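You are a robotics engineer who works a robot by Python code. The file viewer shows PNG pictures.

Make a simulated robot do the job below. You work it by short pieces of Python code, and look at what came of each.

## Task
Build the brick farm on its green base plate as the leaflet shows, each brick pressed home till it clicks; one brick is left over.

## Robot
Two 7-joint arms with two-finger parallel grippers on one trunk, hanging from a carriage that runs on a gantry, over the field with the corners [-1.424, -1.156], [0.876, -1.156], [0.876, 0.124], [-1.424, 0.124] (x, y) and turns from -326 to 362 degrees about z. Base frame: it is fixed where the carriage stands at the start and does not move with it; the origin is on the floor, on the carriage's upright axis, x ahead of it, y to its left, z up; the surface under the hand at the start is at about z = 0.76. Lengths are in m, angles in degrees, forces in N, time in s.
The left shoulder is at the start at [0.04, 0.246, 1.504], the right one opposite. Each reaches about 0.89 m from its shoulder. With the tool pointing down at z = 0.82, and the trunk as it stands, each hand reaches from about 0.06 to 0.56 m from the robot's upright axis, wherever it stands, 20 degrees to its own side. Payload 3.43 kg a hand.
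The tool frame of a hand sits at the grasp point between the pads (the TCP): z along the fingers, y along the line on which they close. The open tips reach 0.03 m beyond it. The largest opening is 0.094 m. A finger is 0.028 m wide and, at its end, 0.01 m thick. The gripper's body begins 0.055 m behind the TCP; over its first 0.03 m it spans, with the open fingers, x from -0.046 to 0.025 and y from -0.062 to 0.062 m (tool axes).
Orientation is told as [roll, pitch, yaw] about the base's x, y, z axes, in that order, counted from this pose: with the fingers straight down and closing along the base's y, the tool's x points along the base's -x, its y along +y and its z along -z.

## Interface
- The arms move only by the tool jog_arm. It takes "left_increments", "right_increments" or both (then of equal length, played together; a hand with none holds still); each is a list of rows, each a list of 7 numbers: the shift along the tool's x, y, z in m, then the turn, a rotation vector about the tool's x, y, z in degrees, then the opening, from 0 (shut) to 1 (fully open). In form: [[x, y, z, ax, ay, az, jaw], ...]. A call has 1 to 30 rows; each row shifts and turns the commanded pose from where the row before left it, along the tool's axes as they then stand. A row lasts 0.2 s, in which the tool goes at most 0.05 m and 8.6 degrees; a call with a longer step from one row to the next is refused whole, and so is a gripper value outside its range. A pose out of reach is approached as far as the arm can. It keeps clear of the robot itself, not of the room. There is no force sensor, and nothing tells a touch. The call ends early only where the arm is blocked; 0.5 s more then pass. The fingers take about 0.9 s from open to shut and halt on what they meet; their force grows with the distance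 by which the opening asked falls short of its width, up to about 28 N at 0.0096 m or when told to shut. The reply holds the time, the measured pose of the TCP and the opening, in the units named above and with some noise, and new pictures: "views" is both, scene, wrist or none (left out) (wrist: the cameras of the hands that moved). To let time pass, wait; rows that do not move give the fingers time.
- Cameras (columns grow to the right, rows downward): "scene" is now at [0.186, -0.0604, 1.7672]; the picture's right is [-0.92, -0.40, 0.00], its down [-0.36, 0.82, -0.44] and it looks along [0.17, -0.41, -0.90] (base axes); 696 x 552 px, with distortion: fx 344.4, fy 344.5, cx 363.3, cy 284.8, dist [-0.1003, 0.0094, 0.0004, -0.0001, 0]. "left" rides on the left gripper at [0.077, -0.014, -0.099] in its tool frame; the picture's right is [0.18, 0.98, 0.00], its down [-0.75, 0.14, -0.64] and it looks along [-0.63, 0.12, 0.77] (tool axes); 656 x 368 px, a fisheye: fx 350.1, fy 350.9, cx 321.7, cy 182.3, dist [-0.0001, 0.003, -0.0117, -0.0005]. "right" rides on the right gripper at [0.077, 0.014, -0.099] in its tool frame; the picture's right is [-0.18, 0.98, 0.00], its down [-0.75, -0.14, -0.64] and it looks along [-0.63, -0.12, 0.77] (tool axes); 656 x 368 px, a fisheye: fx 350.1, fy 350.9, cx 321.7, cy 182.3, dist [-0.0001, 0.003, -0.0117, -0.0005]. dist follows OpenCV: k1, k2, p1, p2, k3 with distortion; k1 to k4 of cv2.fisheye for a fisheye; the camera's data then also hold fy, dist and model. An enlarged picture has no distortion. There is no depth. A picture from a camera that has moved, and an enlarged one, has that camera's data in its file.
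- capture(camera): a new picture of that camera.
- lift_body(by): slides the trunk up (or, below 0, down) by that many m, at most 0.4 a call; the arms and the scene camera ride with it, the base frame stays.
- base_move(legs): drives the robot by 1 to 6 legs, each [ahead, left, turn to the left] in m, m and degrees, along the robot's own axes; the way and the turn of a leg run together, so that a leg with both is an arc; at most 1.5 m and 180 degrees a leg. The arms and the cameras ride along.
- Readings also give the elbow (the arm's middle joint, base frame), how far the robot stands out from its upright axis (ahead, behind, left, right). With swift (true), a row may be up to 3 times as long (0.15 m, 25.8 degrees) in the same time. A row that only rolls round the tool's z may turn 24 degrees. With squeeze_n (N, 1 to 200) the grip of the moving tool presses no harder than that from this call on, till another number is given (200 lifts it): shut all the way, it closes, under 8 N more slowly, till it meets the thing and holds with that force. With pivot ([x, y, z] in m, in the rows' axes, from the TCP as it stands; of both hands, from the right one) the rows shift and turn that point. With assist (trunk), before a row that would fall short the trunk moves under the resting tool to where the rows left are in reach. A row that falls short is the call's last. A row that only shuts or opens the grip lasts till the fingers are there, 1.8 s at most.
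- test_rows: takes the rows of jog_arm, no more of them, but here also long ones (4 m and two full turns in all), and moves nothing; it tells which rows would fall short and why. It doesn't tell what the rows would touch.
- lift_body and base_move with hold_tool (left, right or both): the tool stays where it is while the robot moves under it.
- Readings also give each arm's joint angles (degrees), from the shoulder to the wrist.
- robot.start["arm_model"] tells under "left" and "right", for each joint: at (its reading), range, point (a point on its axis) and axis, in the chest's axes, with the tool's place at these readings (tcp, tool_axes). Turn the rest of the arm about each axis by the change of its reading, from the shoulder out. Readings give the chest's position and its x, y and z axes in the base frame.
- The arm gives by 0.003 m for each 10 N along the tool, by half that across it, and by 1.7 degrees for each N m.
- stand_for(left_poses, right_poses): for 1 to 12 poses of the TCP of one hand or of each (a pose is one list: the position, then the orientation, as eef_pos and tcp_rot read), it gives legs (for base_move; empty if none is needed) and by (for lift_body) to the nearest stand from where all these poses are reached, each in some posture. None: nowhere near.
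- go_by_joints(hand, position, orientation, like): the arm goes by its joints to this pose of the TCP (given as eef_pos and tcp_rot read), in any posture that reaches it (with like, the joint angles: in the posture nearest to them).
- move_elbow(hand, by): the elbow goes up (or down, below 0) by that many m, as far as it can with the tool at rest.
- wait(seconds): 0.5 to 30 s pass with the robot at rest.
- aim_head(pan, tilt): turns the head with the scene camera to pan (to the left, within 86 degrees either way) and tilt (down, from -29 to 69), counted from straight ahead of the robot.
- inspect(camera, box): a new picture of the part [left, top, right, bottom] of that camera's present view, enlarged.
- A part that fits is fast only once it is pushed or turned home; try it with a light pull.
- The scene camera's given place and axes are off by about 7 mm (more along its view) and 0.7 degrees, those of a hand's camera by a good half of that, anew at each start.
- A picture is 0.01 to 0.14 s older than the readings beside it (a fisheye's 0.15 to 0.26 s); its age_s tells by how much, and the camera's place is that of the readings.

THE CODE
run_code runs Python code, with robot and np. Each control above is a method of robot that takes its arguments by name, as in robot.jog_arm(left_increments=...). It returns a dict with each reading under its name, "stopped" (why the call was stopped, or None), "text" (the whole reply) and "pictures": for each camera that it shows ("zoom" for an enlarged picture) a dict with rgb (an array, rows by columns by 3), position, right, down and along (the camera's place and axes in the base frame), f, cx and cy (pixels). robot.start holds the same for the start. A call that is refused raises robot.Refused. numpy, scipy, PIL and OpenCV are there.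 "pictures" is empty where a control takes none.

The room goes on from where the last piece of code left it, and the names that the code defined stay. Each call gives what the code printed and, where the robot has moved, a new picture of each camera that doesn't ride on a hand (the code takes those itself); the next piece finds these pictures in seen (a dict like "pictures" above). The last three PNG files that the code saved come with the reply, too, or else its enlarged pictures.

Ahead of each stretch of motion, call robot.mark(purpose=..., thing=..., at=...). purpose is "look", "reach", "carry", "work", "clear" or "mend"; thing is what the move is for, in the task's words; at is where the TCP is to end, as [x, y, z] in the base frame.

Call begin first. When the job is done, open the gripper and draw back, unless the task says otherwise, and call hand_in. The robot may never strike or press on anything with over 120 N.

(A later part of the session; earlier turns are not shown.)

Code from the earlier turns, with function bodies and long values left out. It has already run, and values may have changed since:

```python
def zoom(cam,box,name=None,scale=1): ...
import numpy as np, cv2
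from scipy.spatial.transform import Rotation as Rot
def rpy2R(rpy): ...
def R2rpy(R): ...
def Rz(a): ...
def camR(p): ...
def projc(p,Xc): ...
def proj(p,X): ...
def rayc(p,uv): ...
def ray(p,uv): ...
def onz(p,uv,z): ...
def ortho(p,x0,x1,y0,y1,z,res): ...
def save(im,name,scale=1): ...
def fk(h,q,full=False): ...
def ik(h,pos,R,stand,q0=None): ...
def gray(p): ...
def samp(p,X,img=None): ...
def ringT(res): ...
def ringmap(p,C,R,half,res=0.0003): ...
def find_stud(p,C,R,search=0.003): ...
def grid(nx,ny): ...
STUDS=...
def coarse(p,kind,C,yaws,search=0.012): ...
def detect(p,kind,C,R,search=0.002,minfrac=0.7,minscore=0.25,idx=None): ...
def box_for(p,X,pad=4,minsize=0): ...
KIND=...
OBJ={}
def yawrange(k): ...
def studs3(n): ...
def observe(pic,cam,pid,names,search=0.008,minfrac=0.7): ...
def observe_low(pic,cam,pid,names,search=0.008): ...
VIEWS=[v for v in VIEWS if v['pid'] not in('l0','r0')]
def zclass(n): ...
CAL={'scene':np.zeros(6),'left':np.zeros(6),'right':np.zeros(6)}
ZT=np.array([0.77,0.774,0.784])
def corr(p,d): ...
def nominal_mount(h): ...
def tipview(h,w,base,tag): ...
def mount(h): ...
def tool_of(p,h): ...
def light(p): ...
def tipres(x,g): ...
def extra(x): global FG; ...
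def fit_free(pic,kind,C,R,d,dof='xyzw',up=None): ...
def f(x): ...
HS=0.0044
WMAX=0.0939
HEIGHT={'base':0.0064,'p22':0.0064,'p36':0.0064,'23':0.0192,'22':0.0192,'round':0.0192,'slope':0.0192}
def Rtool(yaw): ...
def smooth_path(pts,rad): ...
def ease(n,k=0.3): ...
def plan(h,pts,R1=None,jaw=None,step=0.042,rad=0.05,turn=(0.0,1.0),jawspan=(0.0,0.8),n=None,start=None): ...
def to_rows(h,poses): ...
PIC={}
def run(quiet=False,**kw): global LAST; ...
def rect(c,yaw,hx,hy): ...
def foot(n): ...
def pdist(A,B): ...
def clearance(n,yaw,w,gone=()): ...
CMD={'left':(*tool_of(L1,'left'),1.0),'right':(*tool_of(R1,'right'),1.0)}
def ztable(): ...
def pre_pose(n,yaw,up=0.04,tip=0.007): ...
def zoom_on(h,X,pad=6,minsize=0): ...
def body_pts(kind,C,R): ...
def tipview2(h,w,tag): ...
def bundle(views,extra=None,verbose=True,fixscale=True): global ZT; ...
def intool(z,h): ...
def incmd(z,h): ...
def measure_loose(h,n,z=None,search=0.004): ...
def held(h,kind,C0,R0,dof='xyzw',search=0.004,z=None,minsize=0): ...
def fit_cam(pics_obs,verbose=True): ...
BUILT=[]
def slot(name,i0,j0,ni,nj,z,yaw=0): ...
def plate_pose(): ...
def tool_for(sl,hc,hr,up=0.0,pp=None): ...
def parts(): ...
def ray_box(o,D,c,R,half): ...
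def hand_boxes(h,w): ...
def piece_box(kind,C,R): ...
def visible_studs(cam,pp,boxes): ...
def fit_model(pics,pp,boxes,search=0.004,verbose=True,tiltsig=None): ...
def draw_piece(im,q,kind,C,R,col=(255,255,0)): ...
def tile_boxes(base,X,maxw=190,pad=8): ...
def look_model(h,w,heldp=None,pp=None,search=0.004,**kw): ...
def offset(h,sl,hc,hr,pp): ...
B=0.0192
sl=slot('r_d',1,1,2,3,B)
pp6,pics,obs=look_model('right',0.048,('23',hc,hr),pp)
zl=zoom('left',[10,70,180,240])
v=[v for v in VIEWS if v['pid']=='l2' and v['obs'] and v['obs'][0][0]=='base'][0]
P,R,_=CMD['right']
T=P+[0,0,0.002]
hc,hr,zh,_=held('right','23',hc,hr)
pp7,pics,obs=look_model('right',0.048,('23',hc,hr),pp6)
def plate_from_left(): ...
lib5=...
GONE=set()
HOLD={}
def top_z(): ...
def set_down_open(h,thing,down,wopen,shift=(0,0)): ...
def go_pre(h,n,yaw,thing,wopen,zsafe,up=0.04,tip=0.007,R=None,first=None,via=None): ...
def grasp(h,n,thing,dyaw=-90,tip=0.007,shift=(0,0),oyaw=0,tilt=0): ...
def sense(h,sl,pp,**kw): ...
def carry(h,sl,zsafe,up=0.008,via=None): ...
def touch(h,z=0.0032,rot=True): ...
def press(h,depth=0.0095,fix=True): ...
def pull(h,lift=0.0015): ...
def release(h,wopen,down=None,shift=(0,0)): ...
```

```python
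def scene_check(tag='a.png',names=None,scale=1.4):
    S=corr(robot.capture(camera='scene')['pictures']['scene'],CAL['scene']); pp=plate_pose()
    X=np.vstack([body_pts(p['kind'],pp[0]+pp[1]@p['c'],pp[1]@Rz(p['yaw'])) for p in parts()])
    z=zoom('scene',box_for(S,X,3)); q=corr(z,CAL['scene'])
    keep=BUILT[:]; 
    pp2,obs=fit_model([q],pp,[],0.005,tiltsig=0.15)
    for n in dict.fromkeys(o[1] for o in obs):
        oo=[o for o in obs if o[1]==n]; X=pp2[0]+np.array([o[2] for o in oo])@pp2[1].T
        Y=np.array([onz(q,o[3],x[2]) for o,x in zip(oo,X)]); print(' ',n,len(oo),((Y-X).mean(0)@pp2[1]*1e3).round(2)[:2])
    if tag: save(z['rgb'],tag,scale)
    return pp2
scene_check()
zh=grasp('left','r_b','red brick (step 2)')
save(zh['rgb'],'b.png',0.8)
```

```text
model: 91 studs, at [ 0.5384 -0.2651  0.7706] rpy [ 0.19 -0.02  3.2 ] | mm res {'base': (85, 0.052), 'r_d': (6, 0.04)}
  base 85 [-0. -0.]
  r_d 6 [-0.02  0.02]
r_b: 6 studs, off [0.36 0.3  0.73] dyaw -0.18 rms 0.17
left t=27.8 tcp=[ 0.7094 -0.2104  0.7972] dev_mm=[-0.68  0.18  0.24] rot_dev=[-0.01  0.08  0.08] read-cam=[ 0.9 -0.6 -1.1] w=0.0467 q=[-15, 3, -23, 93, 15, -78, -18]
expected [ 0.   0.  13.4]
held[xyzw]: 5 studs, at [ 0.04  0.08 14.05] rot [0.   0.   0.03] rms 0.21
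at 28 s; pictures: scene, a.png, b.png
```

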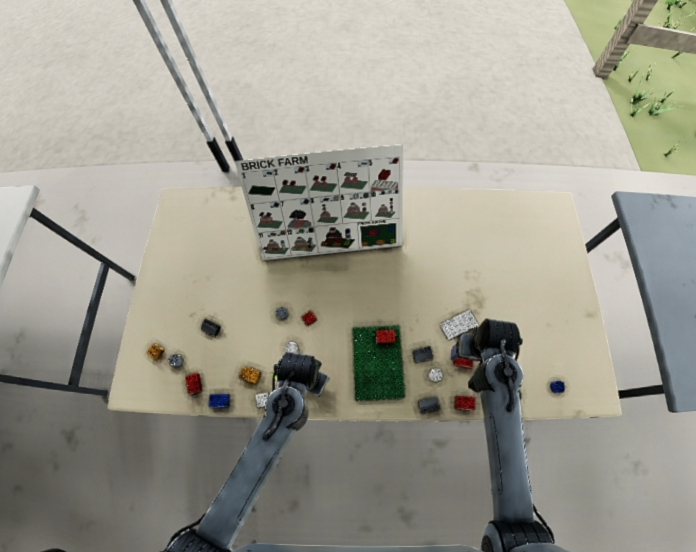

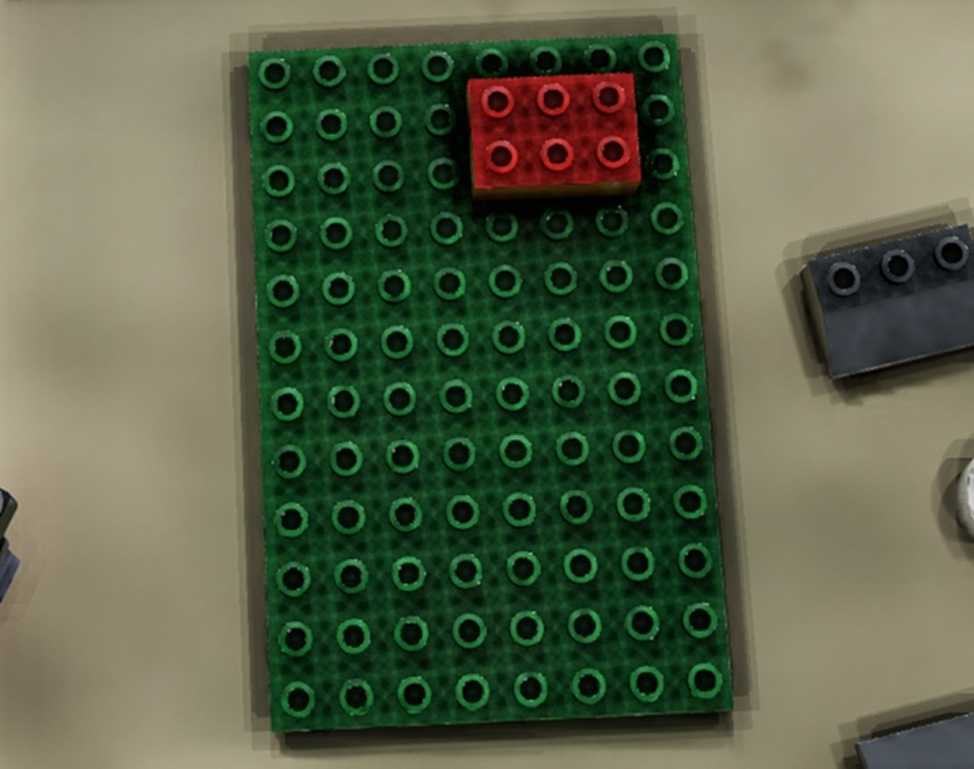

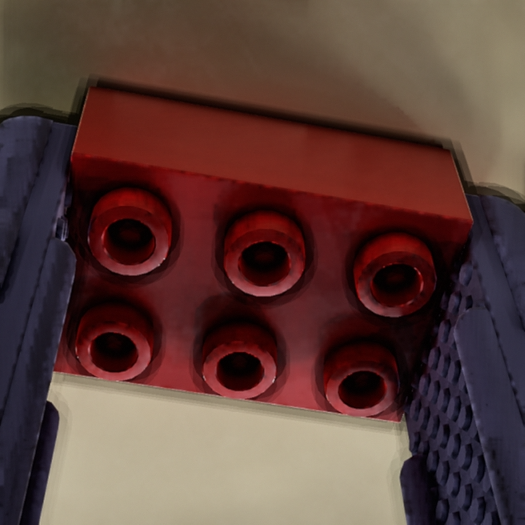

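```python
H=HOLD['left']
for ms in(0,115,130,160,200,260):
    hc_,hr_,z_,d_=held('left','23',H['hc'],H['hr'],minsize=ms); print('   ',ms,z_['f'],[round(o['rad']*1e3,2) for o in d_])
save(z_['rgb'],'a.png',0.5)
```

```text
held[xyzw]: 6 studs, at [ 0.06  0.06 14.02] rot [ 0.    0.   -0.13] rms 0.45
    0 1383.9 [np.float64(3.06), np.float64(3.07), np.float64(3.07), np.float64(3.05), np.float64(3.05), np.float64(2.88)]
held[xyzw]: 6 studs, at [ 0.05  0.06 14.03] rot [ 0.    0.   -0.13] rms 0.46
    115 1383.9 [np.float64(3.06), np.float64(3.07), np.float64(3.07), np.float64(3.05), np.float64(3.05), np.float64(2.88)]
held[xyzw]: 6 studs, at [ 0.05  0.06 14.03] rot [ 0.    0.   -0.13] rms 0.46
    130 1383.9 [np.float64(3.06), np.float64(3.07), np.float64(3.07), np.float64(3.05), np.float64(3.04), np.float64(2.89)]
held[xyzw]: 6 studs, at [ 0.02  0.06 14.07] rot [ 0.    0.   -0.06] rms 0.47
    160 1333.6 [np.float64(3.07), np.float64(3.07), np.float64(3.05), np.float64(3.05), np.float64(3.03), np.float64(2.9)]
held[xyzw]: 6 studs, at [ 0.04  0.04 14.05] rot [ 0.    0.   -0.08] rms 0.50
    200 1039.1 [np.float64(3.06), np.float64(3.03), np.float64(3.03), np.float64(2.99), np.float64(3.03), np.float64(2.9)]
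held[xyzw]: 6 studs, at [-0.13  0.07 14.32] rot [ 0.    0.   -0.13] rms 0.17
    260 757.6 [np.float64(3.01), np.float64(3.04), np.float64(3.02), np.float64(3.02), np.float64(3.03), np.float64(3.0)]
at 28 s; pictures: a.png
```

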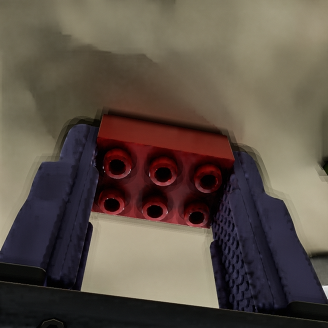

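```python
hc_,hr_,z_,d_=held('left','23',H['hc'],H['hr']); q=intool(z_,'left')
a=np.arange(-0.026,0.026,0.00005); b=np.arange(-0.02,0.022,0.00005); U,V=np.meshgrid(a,b)
img=(255*(z_['rgb']/255.)**0.55).astype(np.uint8)
im,ok=samp(q,hc_+U[...,None]*hr_[:,0]+V[...,None]*hr_[:,1],img)
im=im.copy()
for s_ in STUDS['23']:
    for rr in(0.003,0.0047):
        for t in np.arange(0,360,15):
            cv2.circle(im,(int(round((s_[0]+rr*np.cos(np.radians(t))-a[0])/5e-5)),int(round((s_[1]+rr*np.sin(np.radians(t))-b[0])/5e-5))),1,(255,255,0),-1)
save(im,'a.png')
for o in d_: print(o['k'],((o['X']-hc_)@hr_*1e3).round(3))
```

```text
held[xyzw]: 6 studs, at [ 0.05  0.06 14.03] rot [ 0.    0.   -0.13] rms 0.46
0 [-1.6015e+01 -8.0330e+00 -4.0000e-03]
1 [ 9.000e-03 -8.023e+00 -4.000e-03]
2 [ 1.5989e+01 -8.0460e+00 -4.0000e-03]
3 [-1.5936e+01  8.0100e+00 -4.0000e-03]
4 [-4.000e-03  8.018e+00 -4.000e-03]
5 [ 1.5954e+01  8.1400e+00 -4.0000e-03]
at 28 s; pictures: a.png
```

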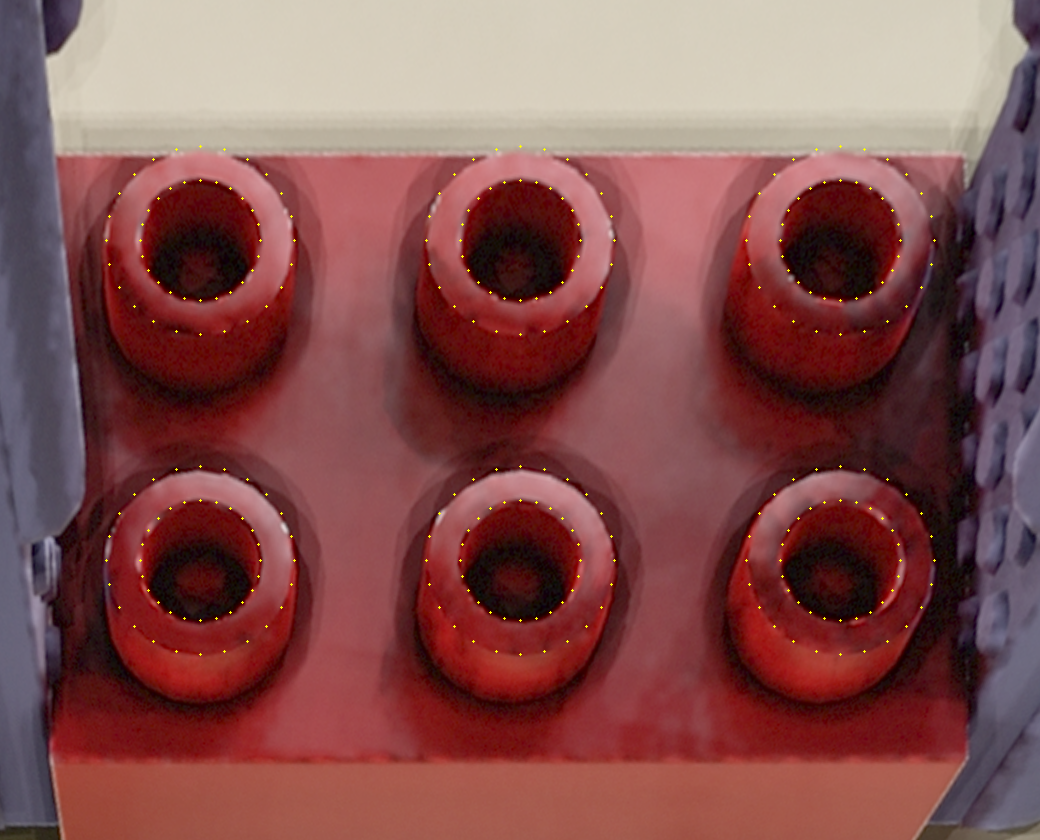

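```python
BIAS={'23':0.005,'22':0.005,'round':0.005,'p22':0.005,'p36':0.001,'slope':0.005}
_held=held
def held(h,kind,C0,R0,dof='xyzw',search=0.004,z=None,minsize=0):
    if z is None: z=zoom(h,box_for(intool(PIC[h],h),body_pts(kind,C0,R0),10,minsize))
    q=intool(z,h); d=detect(q,kind,C0,R0,search)
    c,r_,e=fit_free(q,kind,C0,R0,d,dof)
    d=detect(q,kind,c,r_,0.001,minfrac=0.6); c,r_,e=fit_free(q,kind,c,r_,d,dof)
    c=c-(c-q['position'])*BIAS[kind]
    print(f"held[{dof}]: {len(d)} studs, at {(c*1e3).round(2)} rot {np.degrees(Rot.from_matrix(r_@R0.T).as_rotvec()).round(2)} rms {e:.2f}")
    return c,r_,z,d
OBJ['base']['yaw']=3.05
H['hc'],H['hr'],_,_=held('left','23',H['hc'],H['hr'])
sl=slot('r_b',5,1,2,3,B)
carry('left',sl,0.86)
save(PIC['left']['rgb'],'a.png',1.3)
if np.hypot(*H['d'][:2])<0.004: touch('left')
```

```text
held[xyzw]: 6 studs, at [ 4.300e-01 -1.000e-02  1.347e+01] rot [ 0.    0.   -0.12] rms 0.46
left t=31.0 tcp=[ 0.5155 -0.2685  0.8111] dev_mm=[ 0.06 -1.89  0.31] rot_dev=[0.1  0.04 0.11] read-cam=[ 0.2  0.3 -0.7] w=0.0467 q=[7, -9, -44, 68, 7, -79, 40]
held[xyzw]: 6 studs, at [ 0.21 -0.04 13.76] rot [0.   0.   0.12] rms 0.44
model: 25 studs, at [ 0.5388 -0.2651  0.7699] rpy [-0.25  0.17  3.03] | mm res {'base': (25, 0.041)}
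offset mm [ 0.48 -0.11  7.86] rot [ 0.25 -0.17 -0.1 ]
left t=31.9 tcp=[ 0.5147 -0.2665  0.806 ] dev_mm=[-0.16  0.07 -0.09] rot_dev=[ 0.18 -0.11 -0.04] read-cam=[2.  0.  0.6] w=0.0467 q=[7, -9, -44, 67, 7, -79, 40]
held[xyzw]: 6 studs, at [ 0.23 -0.04 13.72] rot [ 0.  0. -0.] rms 0.45
model: 35 studs, at [ 0.5383 -0.2663  0.7689] rpy [-0.2   0.08  3.19] | mm res {'base': (35, 0.035)}
offset mm [0.54 1.29 4.28] rot [ 0.2  -0.08 -0.17]
at 32 s; pictures: scene, a.png
```

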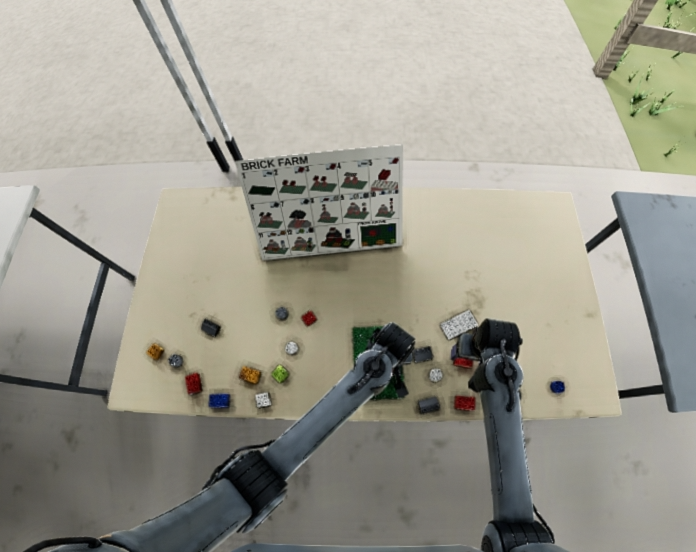

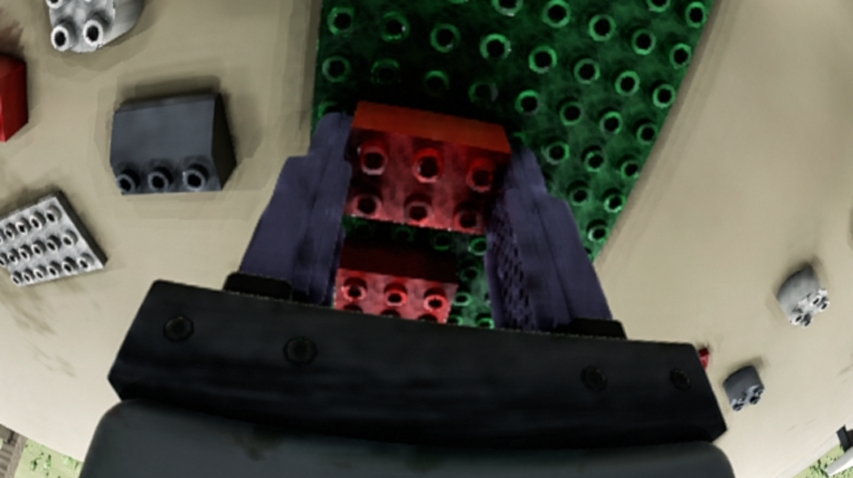

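```python
def nudge(h,dz=0.0,gain=1.0,yaw=True):
    H=HOLD[h]; pp=H['pp']; d=H['d']; P,R,_=CMD[h]
    T=P+pp[1]@[-d[0]*gain,-d[1]*gain,0]+[0,0,dz]
    R1=Rz(-H['rv'][2])@R if yaw and abs(H['rv'][2])>0.6 else R
    robot.mark(purpose='work',thing=H['thing'],at=T.tolist())
    run(**{h:[(T,R1,0.0),(T,R1,0.0)]})
    return sense(h,H['sl'],pp)
nudge('left'); save(HOLD['left']['z']['rgb'],'a.png',0.7)
```

```text
left t=32.5 tcp=[ 0.5153 -0.2674  0.8063] dev_mm=[0.92 0.47 0.25] rot_dev=[ 0.22 -0.09 -0.  ] read-cam=[-0.6  0.7 -0.2] w=0.0467 q=[8, -9, -44, 67, 7, -78, 40]
held[xyzw]: 6 studs, at [ 0.23 -0.04 13.72] rot [0. 0. 0.] rms 0.45
model: 35 studs, at [ 0.5382 -0.2672  0.7689] rpy [-0.16  0.14  3.19] | mm res {'base': (35, 0.041)}
offset mm [0.18 0.85 4.24] rot [ 0.16 -0.14 -0.16]
at 32 s; pictures: scene, a.png
```

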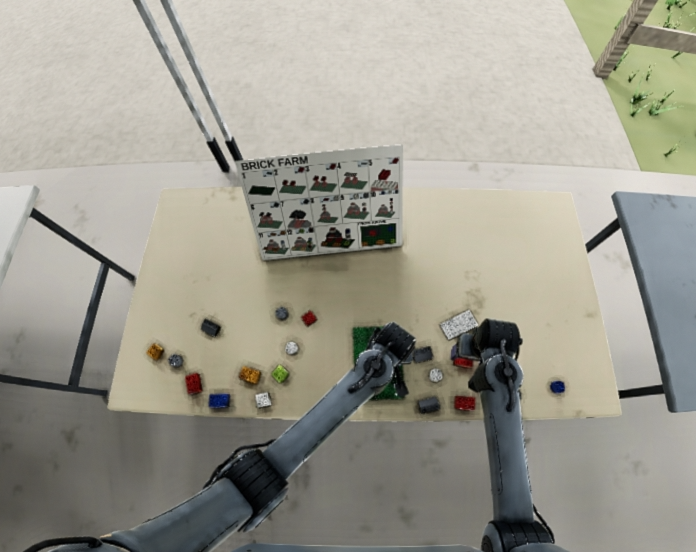

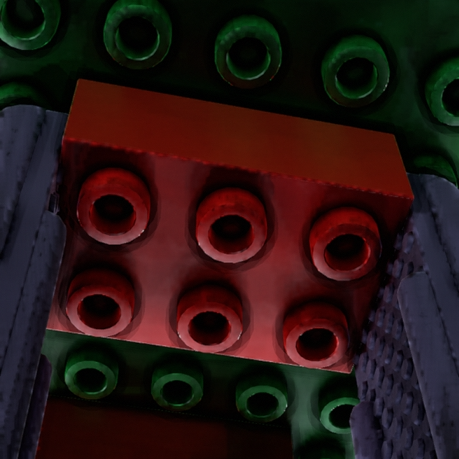

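```python
nudge('left',dz=-0.0015); save(HOLD['left']['z']['rgb'],'a.png',0.5)
```

```text
left t=33.0 tcp=[ 0.5142 -0.268   0.805 ] dev_mm=[-0.09  0.8   0.36] rot_dev=[0.26 0.02 0.03] read-cam=[ 0.4 -2.   0.6] w=0.0467 q=[8, -9, -43, 66, 7, -78, 40]
held[xyzw]: 6 studs, at [ 0.21 -0.04 13.75] rot [ 0.    0.   -0.01] rms 0.42
model: 36 studs, at [ 0.5382 -0.2672  0.7681] rpy [-0.27 -0.03  3.06] | mm res {'base': (36, 0.047)}
offset mm [ 0.02 -0.12  3.52] rot [ 0.27  0.03 -0.03]
at 33 s; pictures: scene, a.png
```

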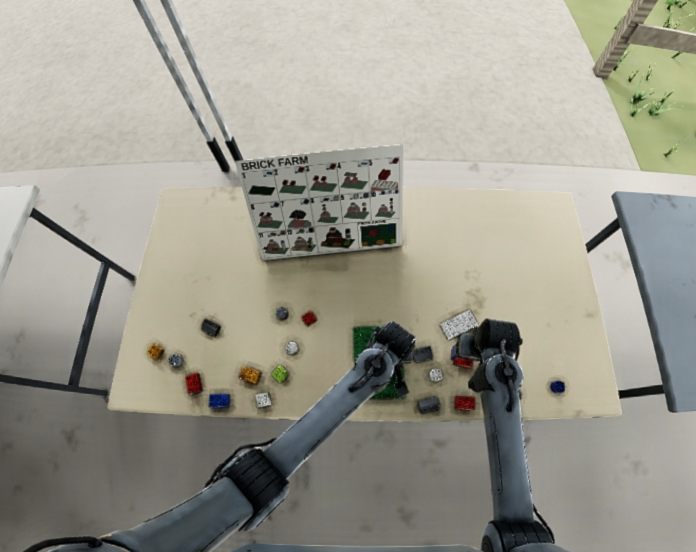

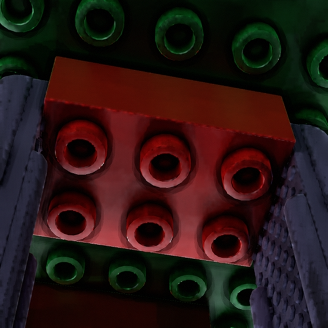

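```python
d,rv=press('left',0.0095)
if abs(d[2])<0.0009: pull('left')
save(HOLD['left']['z']['rgb'],'a.png',0.7)
```

```text
left t=33.9 tcp=[ 0.5137 -0.269   0.8035] dev_mm=[-0.61 -0.31 10.23] rot_dev=[ 0.23 -0.11 -0.09] read-cam=[ 1.3 -0.4 -2.9] w=0.0467 q=[9, -9, -44, 65, 0, -78, 46]
held[xyzw]: 6 studs, at [ 0.27 -0.04 13.66] rot [ 0.  0. -0.] rms 0.43
model: 36 studs, at [ 0.5382 -0.267   0.7603] rpy [-0.17  0.1   3.1 ] | mm res {'base': (36, 0.043)}
offset mm [ 0.   -0.08  0.14] rot [ 0.17 -0.1  -0.06]
left t=34.7 tcp=[ 0.5145 -0.2674  0.8043] dev_mm=[ 0.21  1.22 -0.58] rot_dev=[ 0.17  0.11 -0.02] read-cam=[ 1.5  0.2 -1. ] w=0.0467 q=[8, -8, -44, 67, 0, -78, 46]
held[xyzw]: 6 studs, at [ 0.23 -0.06 13.71] rot [ 0.    0.   -0.02] rms 0.40
model: 37 studs, at [ 0.5382 -0.267   0.7719] rpy [-0.16  0.09  3.09] | mm res {'base': (37, 0.039)}
offset mm [-0.   -0.11  0.12] rot [ 0.16 -0.09 -0.03]
at 35 s; pictures: scene, a.png
```

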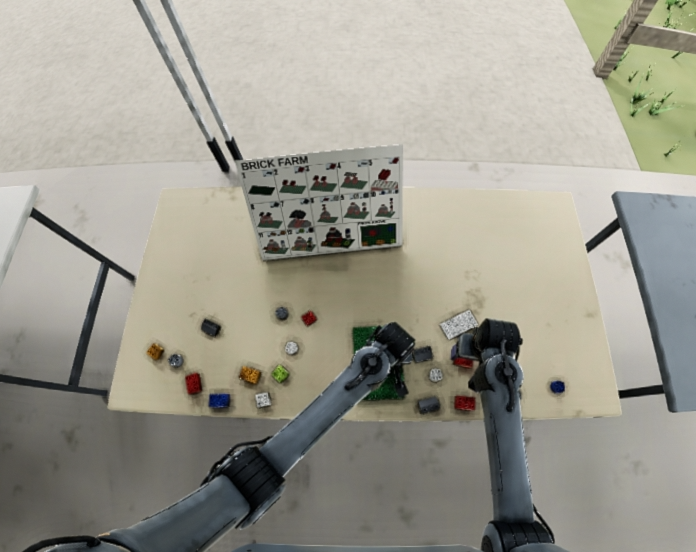

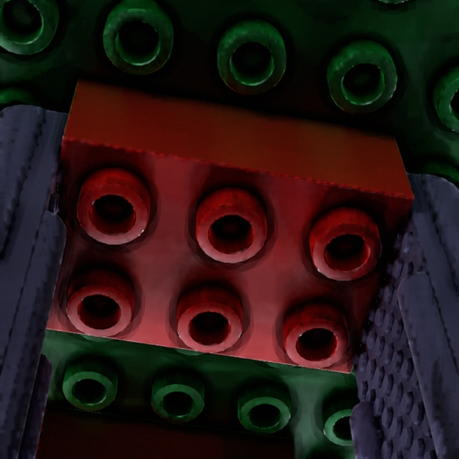

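```python
release('left',0.062)
print(clearance('r_a',OBJ['r_a']['yaw']-90,0.062,GONE))
go_pre('left','r_a',OBJ['r_a']['yaw']-90,'red brick (step 3)',0.062,0.87)
scene_check()
zh=grasp('right','r_c','red brick (step 3)')
save(zh['rgb'],'b.png',0.6)
```

```text
left t=35.6 tcp=[ 0.5151 -0.2683  0.8023] dev_mm=[ 0.83  0.32 -0.34] rot_dev=[ 0.23  0.04 -0.01] read-cam=[ 0.6  0.1 -1.1] w=0.0626 q=[8, -8, -44, 66, 0, -78, 46]
model: 41 studs, at [ 0.5382 -0.2669  0.7697] rpy [-0.2  -0.01  3.14] | mm res {'base': (34, 0.04), 'r_b': (7, 0.166)}
plate {'C': array([ 0.53817431, -0.26692769,  0.7700737 ]), 'yaw': 3.135684387271724}
(22.2, 'g_a')
left t=39.9 tcp=[ 1.0255 -0.1969  0.8357] dev_mm=[-0.29 -0.52 -0.62] rot_dev=[ 0.26 -0.06  0.  ] read-cam=[0.4 0.7 0.7] w=0.0626 q=[-8, 0, 43, 92, -54, -84, -60]
model: 89 studs, at [ 0.5385 -0.2661  0.7705] rpy [ 0.17 -0.02  3.11] | mm res {'base': (77, 0.062), 'r_d': (6, 0.037), 'r_b': (6, 0.036)}
  base 77 [-0. -0.]
  r_d 6 [-0.    0.04]
  r_b 6 [-0.02  0.01]
r_c: 6 studs, off [-0.78  1.22  0.21] dyaw -0.05 rms 0.17
right t=42.2 tcp=[ 0.3106 -0.2686  0.7955] dev_mm=[-0.14  1.02 -0.95] rot_dev=[-0.05 -0.09  0.21] read-cam=[ 1.1 -0.9 -1.6] w=0.0473 q=[-10, -2, 4, 89, 6, -79, 0]
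expected [ 0.   0.  13.4]
held[xyzw]: 6 studs, at [-0.58 -0.12 12.45] rot [0. 0. 0.] rms 0.40
at 42 s; pictures: scene, a.png, b.png
```

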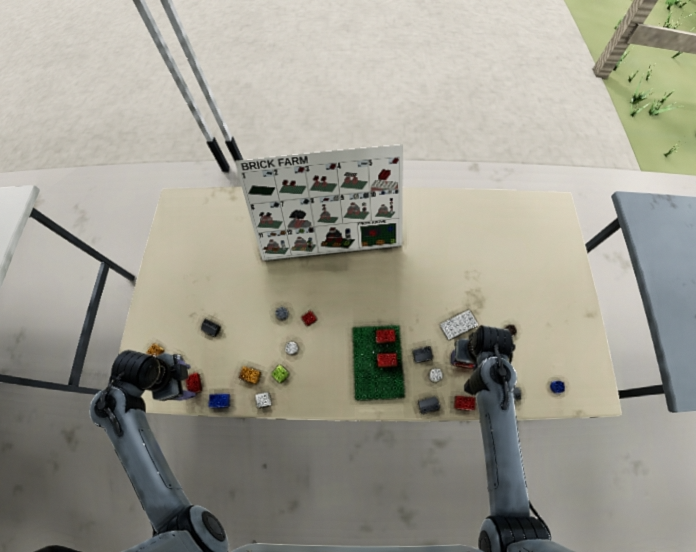

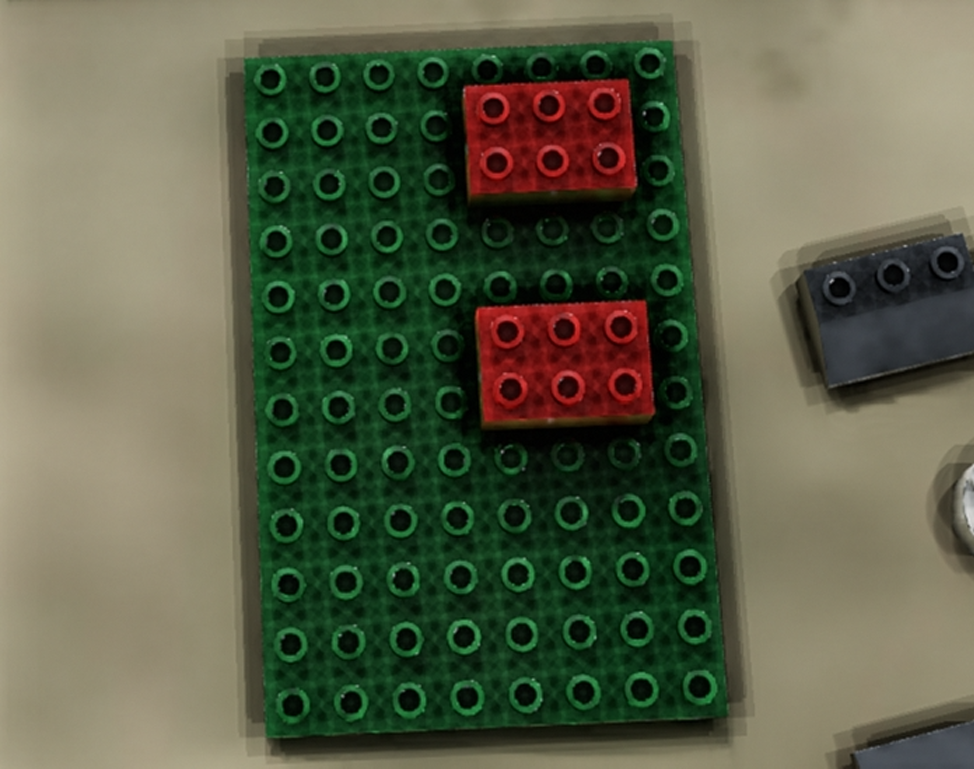

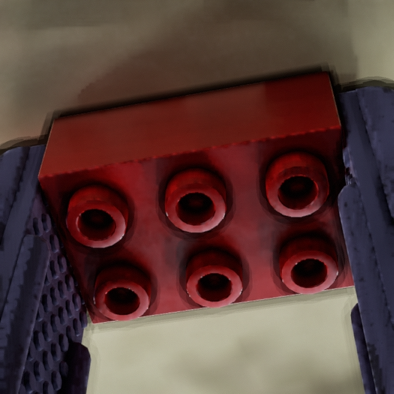

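```python
def centre(h,tol=0.0005,maxn=4):
    H=HOLD[h]
    for i in range(maxn):
        d=H['d']; e=np.hypot(*d[:2])
        if e<tol or d[2]<0.0036: return True
        if e>0.004 or abs(H['rv'][2])>4: return False
        nudge(h,dz=-0.0008 if e<0.001 else 0.0)
    return np.hypot(*H['d'][:2])<tol or H['d'][2]<0.0036
def seat(h,depth=0.0095,lift=0.0015):
    H=HOLD[h]
    if np.hypot(*H['d'][:2])>0.004 or np.abs(H['rv']).max()>3: print('too far off; stop'); return False
    touch(h)
    if not centre(h): print('not centred; stop'); return False
    d,rv=press(h,depth)
    if abs(d[2])>0.0011: print('not seated; stop'); return False
    if lift is not None:
        z0=d[2]; d,rv=pull(h,lift)
        if d[2]-z0>0.0005: print('came up; stop'); return False
    return True
carry('right',slot('r_c',1,1,2,3,2*B),0.875,0.007)
ok=seat('right'); print(ok)
save(PIC['right']['rgb'],'a.png',1.2); save(HOLD['right']['z']['rgb'],'b.png',0.7)
```

```text
right t=45.1 tcp=[ 0.5182 -0.3302  0.8287] dev_mm=[0.39 1.33 0.82] rot_dev=[ 0.17 -0.13  0.22] read-cam=[ 1.9 -1.4 -0.3] w=0.0473 q=[5, -4, -26, 77, 9, -83, 14]
held[xyzw]: 6 studs, at [-0.6  -0.15 12.47] rot [0.   0.   0.02] rms 0.38
model: 21 studs, at [ 0.5379 -0.2664  0.7686] rpy [-0.04  0.22  3.13] | mm res {'base': (20, 0.071), 'r_b': (1, 0.041)}
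offset mm [ 0.15 -0.58  8.31] rot [ 0.04 -0.22 -0.01]
right t=45.7 tcp=[ 0.5175 -0.3315  0.8242] dev_mm=[-0.11 -0.47  1.33] rot_dev=[ 0.15 -0.25  0.28] read-cam=[-0.9  0.3  0.2] w=0.0473 q=[5, -4, -25, 76, 8, -83, 14]
held[xyzw]: 6 studs, at [-0.59 -0.14 12.46] rot [0.   0.   0.03] rms 0.45
model: 22 studs, at [ 0.5398 -0.2668  0.7675] rpy [-0.18  0.14  2.95] | mm res {'base': (21, 0.075), 'r_b': (1, 0.042)}
offset mm [-1.71  0.39  4.24] rot [ 0.18 -0.14  0.14]
right t=46.2 tcp=[ 0.5191 -0.3306  0.825 ] dev_mm=[-0.22  0.71  2.19] rot_dev=[ 0.18 -0.26  0.21] read-cam=[-0.3 -1.6 -0.1] w=0.0473 q=[6, -4, -25, 76, 8, -82, 14]
held[xyzw]: 6 studs, at [-0.58 -0.16 12.45] rot [ 0.    0.   -0.02] rms 0.41
model: 22 studs, at [ 0.5413 -0.2667  0.7678] rpy [-0.09  0.23  2.95] | mm res {'base': (21, 0.062), 'r_b': (1, 0.053)}
offset mm [-1.46 -0.03  4.  ] rot [ 0.09 -0.23  0.17]
right t=46.8 tcp=[ 0.521  -0.331   0.8244] dev_mm=[0.23 0.19 1.64] rot_dev=[ 0.17 -0.11  0.17] read-cam=[ 0.6  0.5 -1.1] w=0.0473 q=[6, -4, -26, 76, 9, -82, 14]
held[xyzw]: 6 studs, at [-0.59 -0.16 12.46] rot [ 0.  0. -0.] rms 0.39
model: 22 studs, at [ 0.5411 -0.2664  0.7687] rpy [-0.08  0.22  3.05] | mm res {'base': (21, 0.06), 'r_b': (1, 0.09)}
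offset mm [ 0.08 -0.22  3.05] rot [ 0.08 -0.22  0.07]
right t=48.0 tcp=[ 0.5218 -0.3317  0.8205] dev_mm=[ 1.12 -0.75 10.52] rot_dev=[ 0.44 -0.12  0.16] read-cam=[-0.6 -0.9 -1.1] w=0.0473 q=[6, -5, -26, 74, 9, -82, 14]
held[xyzw]: 6 studs, at [-0.6  -0.15 12.47] rot [0.   0.   0.03] rms 0.44
model: 20 studs, at [ 0.541  -0.2662  0.7588] rpy [-0.34  0.17  3.09] | mm res {'base': (19, 0.062), 'r_b': (1, 0.09)}
offset mm [ 0.06 -0.26 -0.18] rot [ 0.34 -0.17 -0.  ]
right t=48.8 tcp=[ 0.5219 -0.3304  0.8218] dev_mm=[ 1.23  0.59 -1.22] rot_dev=[ 0.13 -0.16  0.27] read-cam=[-0.5  0.2  0.4] w=0.0473 q=[6, -4, -26, 75, 9, -82, 15]
held[xyzw]: 6 studs, at [-0.6  -0.15 12.48] rot [ 0.    0.   -0.02] rms 0.43
model: 20 studs, at [ 0.541  -0.2663  0.7719] rpy [-0.24  0.08  3.11] | mm res {'base': (19, 0.067), 'r_b': (1, 0.044)}
offset mm [ 0.08 -0.21 -0.08] rot [ 0.24 -0.08  0.  ]
True
at 49 s; pictures: scene, a.png, b.png
```

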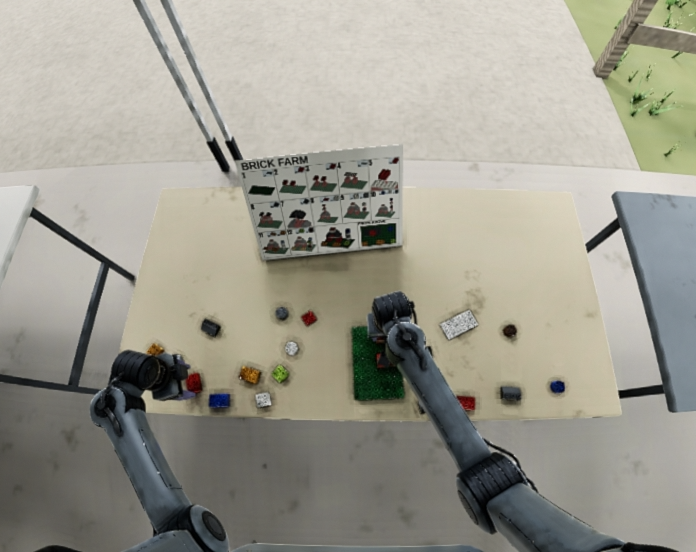

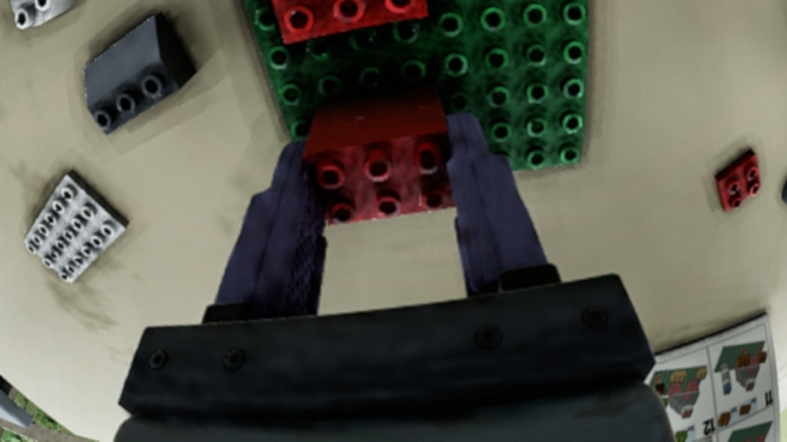

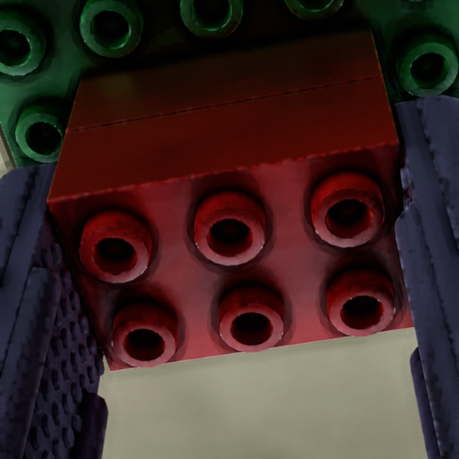

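```python
release('right',0.062)
print(OBJ['wp'],clearance('wp',OBJ['wp']['yaw']-90,0.062,GONE))
go_pre('right','wp',OBJ['wp']['yaw']-90,'white plate (step 4)',0.062,0.88,up=0.035,tip=0.0015)
zh=grasp('left','r_a','red brick (step 3)')
save(zh['rgb'],'b.png',0.6)
carry('left',slot('r_a',5,1,2,3,2*B),0.875,0.007)
save(np.vstack([PIC['right']['rgb'],PIC['left']['rgb']]),'a.png')
```

```text
right t=49.7 tcp=[ 0.5205 -0.3305  0.8222] dev_mm=[-0.23  0.44  1.45] rot_dev=[ 0.16 -0.04  0.3 ] read-cam=[ 0.   0.2 -2.4] w=0.0619 q=[6, -4, -26, 75, 9, -82, 14]
model: 28 studs, at [ 0.541  -0.2661  0.77  ] rpy [0.29 0.18 3.  ] | mm res {'base': (19, 0.074), 'r_b': (1, 0.026), 'r_c': (8, 0.047)}
plate {'C': array([ 0.54101268, -0.26606224,  0.7700737 ]), 'yaw': 3.0013127607543515}
{'C': array([ 0.31351775, -0.36905448,  0.77013455]), 'yaw': -63.844361059609184} (91.8, 'sl_b')
right t=52.9 tcp=[ 0.3137 -0.3693  0.8259] dev_mm=[ 0.14 -0.28  0.13] rot_dev=[-0.05 -0.24  0.06] read-cam=[ 0.2 -1.3 -0.9] w=0.0619 q=[8, -4, 2, 75, 28, -82, 34]
r_a: 6 studs, off [ 0.4   0.32 -0.35] dyaw -0.07 rms 0.18
left t=55.0 tcp=[ 1.0258 -0.1947  0.7957] dev_mm=[-0.35  1.36 -0.18] rot_dev=[ 0.19 -0.02  0.21] read-cam=[ 1.6 -0.7 -0.9] w=0.0466 q=[-12, 7, 34, 85, -47, -74, -57]
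expected [ 0.   0.  13.4]
held[xyzw]: 6 studs, at [-1.26 -0.02 12.91] rot [ 0.    0.   -0.04] rms 0.45
left t=59.5 tcp=[ 0.5167 -0.2651  0.8266] dev_mm=[-0.29  0.99 -1.75] rot_dev=[ 0.01  0.16 -0.13] read-cam=[ 0.5 -0.4  1. ] w=0.0466 q=[7, -7, -44, 73, -2, -82, 48]
held[xyzw]: 6 studs, at [-1.42 -0.02 12.82] rot [ 0.    0.   -0.02] rms 0.36
model: 25 studs, at [ 0.5404 -0.2665  0.7706] rpy [-0.14  0.06  3.33] | mm res {'base': (25, 0.046)}
offset mm [0.65 0.31 6.57] rot [ 0.14 -0.06 -0.31]
at 60 s; pictures: scene, b.png, a.png
```

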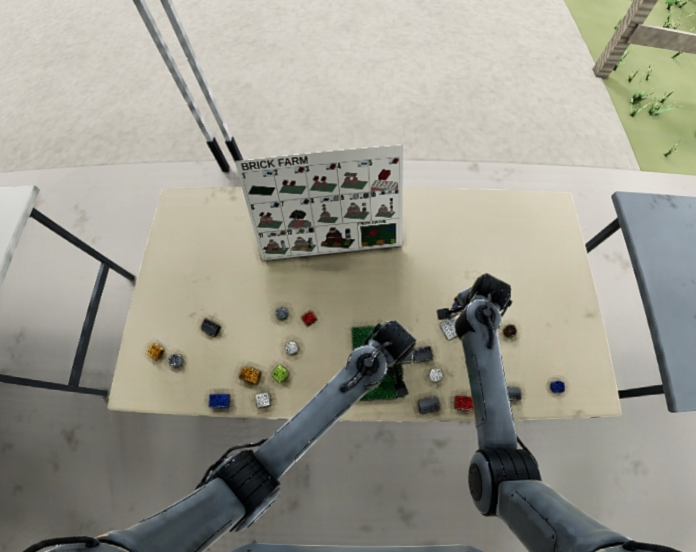

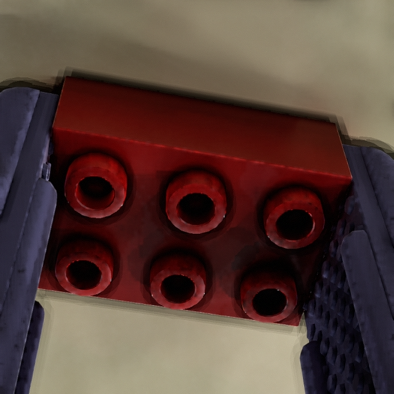

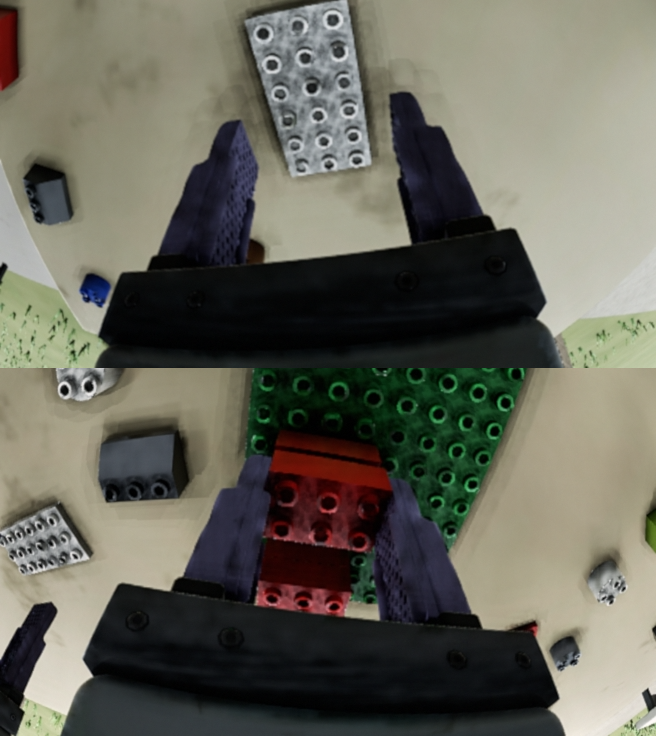

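```python
H=HOLD['left']
nudge('left',dz=0.005-H['d'][2])
nudge('left',dz=0.0025-H['d'][2])
```

```text
left t=60.4 tcp=[ 0.5165 -0.2663  0.8261] dev_mm=[ 0.09  0.06 -0.68] rot_dev=[ 0.02  0.1  -0.1 ] read-cam=[ 2.1 -0.1 -0.6] w=0.0466 q=[7, -7, -44, 72, -2, -82, 48]
held[xyzw]: 6 studs, at [-1.43 -0.02 12.84] rot [0.   0.   0.05] rms 0.38
model: 24 studs, at [ 0.541  -0.266   0.7707] rpy [-0.14 -0.05  3.3 ] | mm res {'base': (24, 0.047)}
offset mm [-0.61 -0.45  4.92] rot [ 0.14  0.05 -0.33]
left t=60.8 tcp=[ 0.5169 -0.2668  0.8245] dev_mm=[-0.05 -0.85  0.12] rot_dev=[0.04 0.11 0.02] read-cam=[ 0.4  0.3 -0.9] w=0.0466 q=[7, -7, -44, 72, -2, -82, 48]
held[xyzw]: 6 studs, at [-1.44 -0.02 12.85] rot [ 0.    0.   -0.01] rms 0.34
model: 25 studs, at [ 0.5409 -0.2658  0.7692] rpy [-0.05 -0.07  3.3 ] | mm res {'base': (25, 0.044)}
offset mm [ 0.07 -0.17  3.96] rot [ 0.05  0.07 -0.32]
at 61 s; pictures: scene, 217_zoom.png, 218_zoom.png, 219_zoom.png
```

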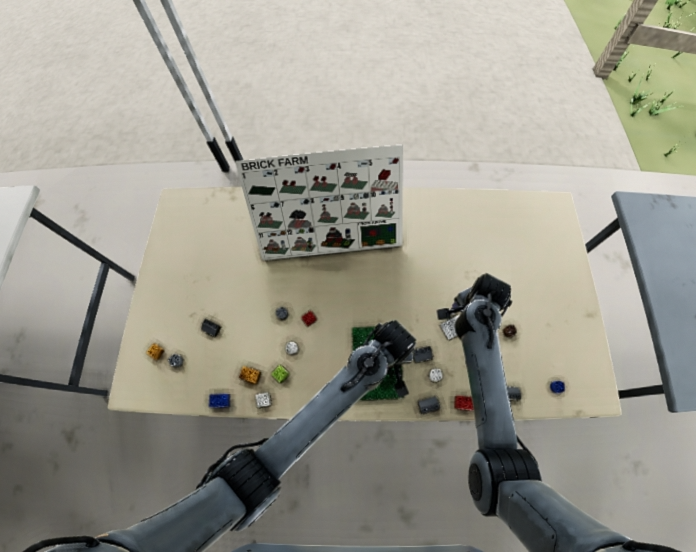

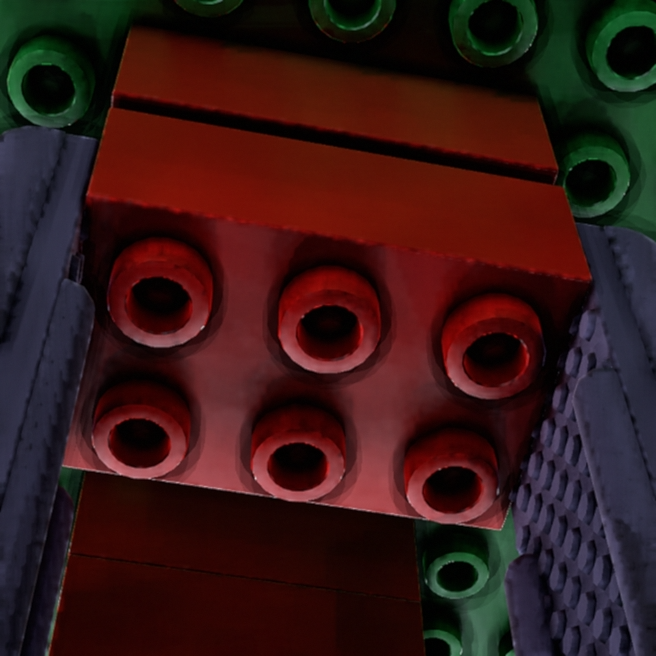

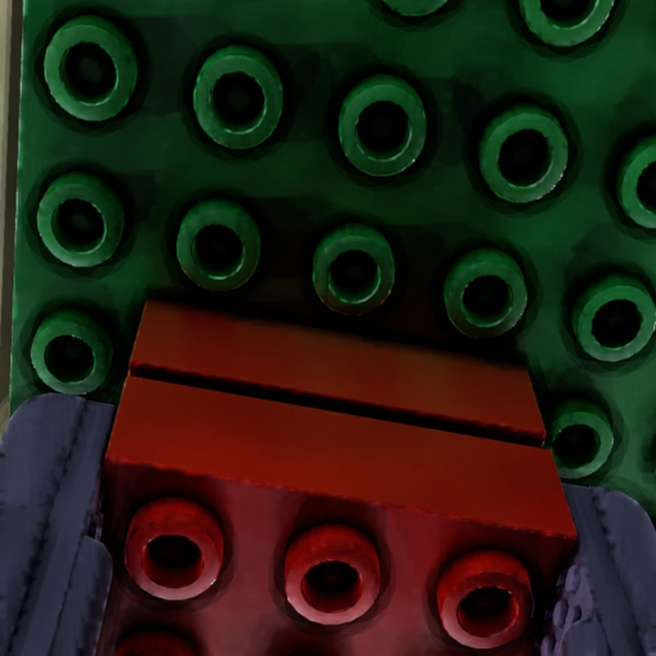

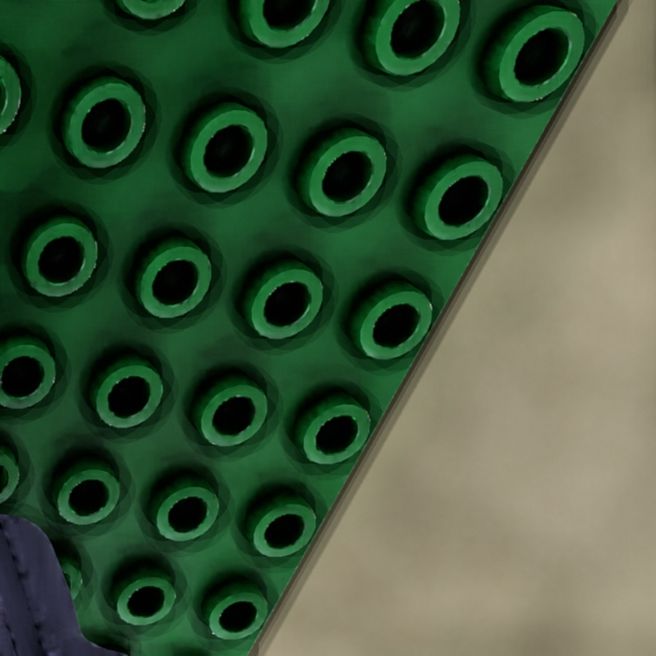

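```python
def finish(h,depth=0.0095,lift=0.0015,ztol=0.0011):
    d,rv=press(h,depth)
    if abs(d[2])>ztol: print('not seated; stop'); return False
    if lift is not None:
        z0=d[2]; d,rv=pull(h,lift)
        if d[2]-z0>0.0005: print('came up; stop'); return False
    return True
def align(h,tol=0.0005):
    H=HOLD[h]
    if np.hypot(*H['d'][:2])>0.005 or np.abs(H['rv']).max()>4: print('too far off; stop'); return False
    nudge(h,dz=0.0051-H['d'][2])
    if np.hypot(*H['d'][:2])>0.0012: nudge(h,dz=0.005-H['d'][2])
    nudge(h,dz=0.0028-H['d'][2])
    return centre(h,tol,3)
ok=finish('left'); print(ok); save(HOLD['left']['z']['rgb'],'b.png',0.7)
if ok:
    release('left',0.062)
    print(OBJ['sl_a'])
    go_pre('left','sl_a',OBJ['sl_a']['yaw']+90-360,'black slope (step 6)',0.062,0.885)
    scene_check('a.png',scale=1.0)
```

```text
left t=61.8 tcp=[ 0.5156 -0.2661  0.8212] dev_mm=[-1.3  -0.38  8.83] rot_dev=[ 0.05 -0.07  0.07] read-cam=[ 1.   0.7 -1.5] w=0.0466 q=[8, -7, -44, 71, -1, -81, 48]
held[xyzw]: 6 studs, at [-1.44 -0.03 12.86] rot [ 0.  0. -0.] rms 0.35
model: 25 studs, at [ 0.5408 -0.2657  0.7606] rpy [-0.17  0.04  3.09] | mm res {'base': (25, 0.046)}
offset mm [ 0.08 -0.22  0.41] rot [ 0.17 -0.04 -0.11]
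left t=62.8 tcp=[ 0.5178 -0.2653  0.8226] dev_mm=[ 0.94  0.48 -1.01] rot_dev=[ 0.1   0.03 -0.  ] read-cam=[-1.1  0.5 -0.7] w=0.0466 q=[7, -7, -44, 72, -2, -82, 48]
held[xyzw]: 6 studs, at [-1.46 -0.03 12.88] rot [0.   0.   0.01] rms 0.34
model: 23 studs, at [ 0.5408 -0.2657  0.7722] rpy [-0.17  0.07  3.09] | mm res {'base': (23, 0.043)}
offset mm [ 0.04 -0.23  0.09] rot [ 0.17 -0.07 -0.12]
True
left t=63.7 tcp=[ 0.5181 -0.2654  0.8213] dev_mm=[ 1.2   0.31 -0.01] rot_dev=[0.17 0.06 0.02] read-cam=[-0.1 -0.3 -0.8] w=0.0624 q=[7, -7, -44, 71, -1, -81, 48]
model: 33 studs, at [ 0.5408 -0.2656  0.7696] rpy [-0.06  0.05  3.16] | mm res {'base': (27, 0.057), 'r_a': (6, 0.136)}
plate {'C': array([ 0.54075064, -0.2656368 ,  0.7700737 ]), 'yaw': 3.160318959929848}
{'C': array([ 1.00445475, -0.34984259,  0.78287443]), 'yaw': 156.42236785750467}
left t=67.8 tcp=[ 1.0048 -0.3484  0.835 ] dev_mm=[ 0.37  1.42 -1.3 ] rot_dev=[ 0.01 -0.04  0.29] read-cam=[ 0.7  0.8 -1.6] w=0.0624 q=[8, 9, 24, 72, -33, -82, -16]
model: 74 studs, at [ 0.5407 -0.2647  0.7709] rpy [0.14 0.03 3.17] | mm res {'base': (62, 0.066), 'r_c': (6, 0.026), 'r_a': (6, 0.051)}
  base 62 [-0.    0.01]
  r_c 6 [0.01 0.  ]
  r_a 6 [ 0.01 -0.04]
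at 68 s; pictures: scene, b.png, a.png
```

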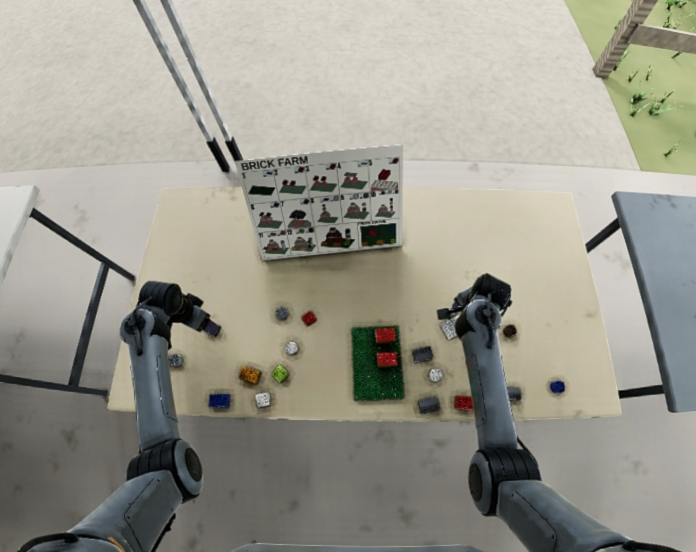

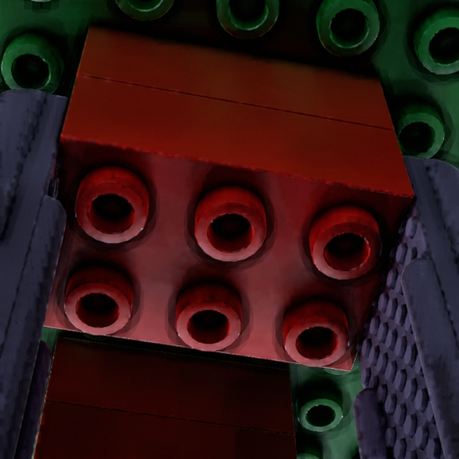

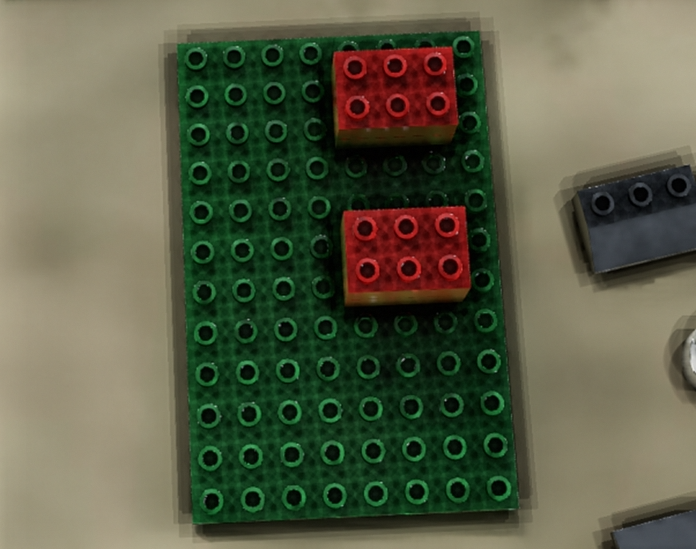

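```python
zh=grasp('right','wp','white plate (step 4)',tip=0.001)
H=HOLD['right']; _=held('right','p36',H['hc'],H['hr'],'full',z=zh)
save(zh['rgb'],'b.png',1.2)
```

```text
wp: 18 studs, off [ 0.    1.61 -0.35] dyaw 0.00 rms 0.55
right t=69.7 tcp=[ 0.3147 -0.3691  0.7921] dev_mm=[ 1.21 -1.66  2.14] rot_dev=[-0.1  -0.16  0.06] read-cam=[-1.1  0.5 -0.3] w=0.0469 q=[9, -6, 6, 68, 26, -75, 34]
expected [ 0.   0.  20.2]
held[xyzw]: 17 studs, at [ 0.12 -0.08 21.96] rot [0.   0.   0.01] rms 0.31
held[full]: 17 studs, at [ 0.06 -0.1  22.07] rot [ 0.26 -0.12  0.01] rms 0.27
at 70 s; pictures: scene, b.png
```

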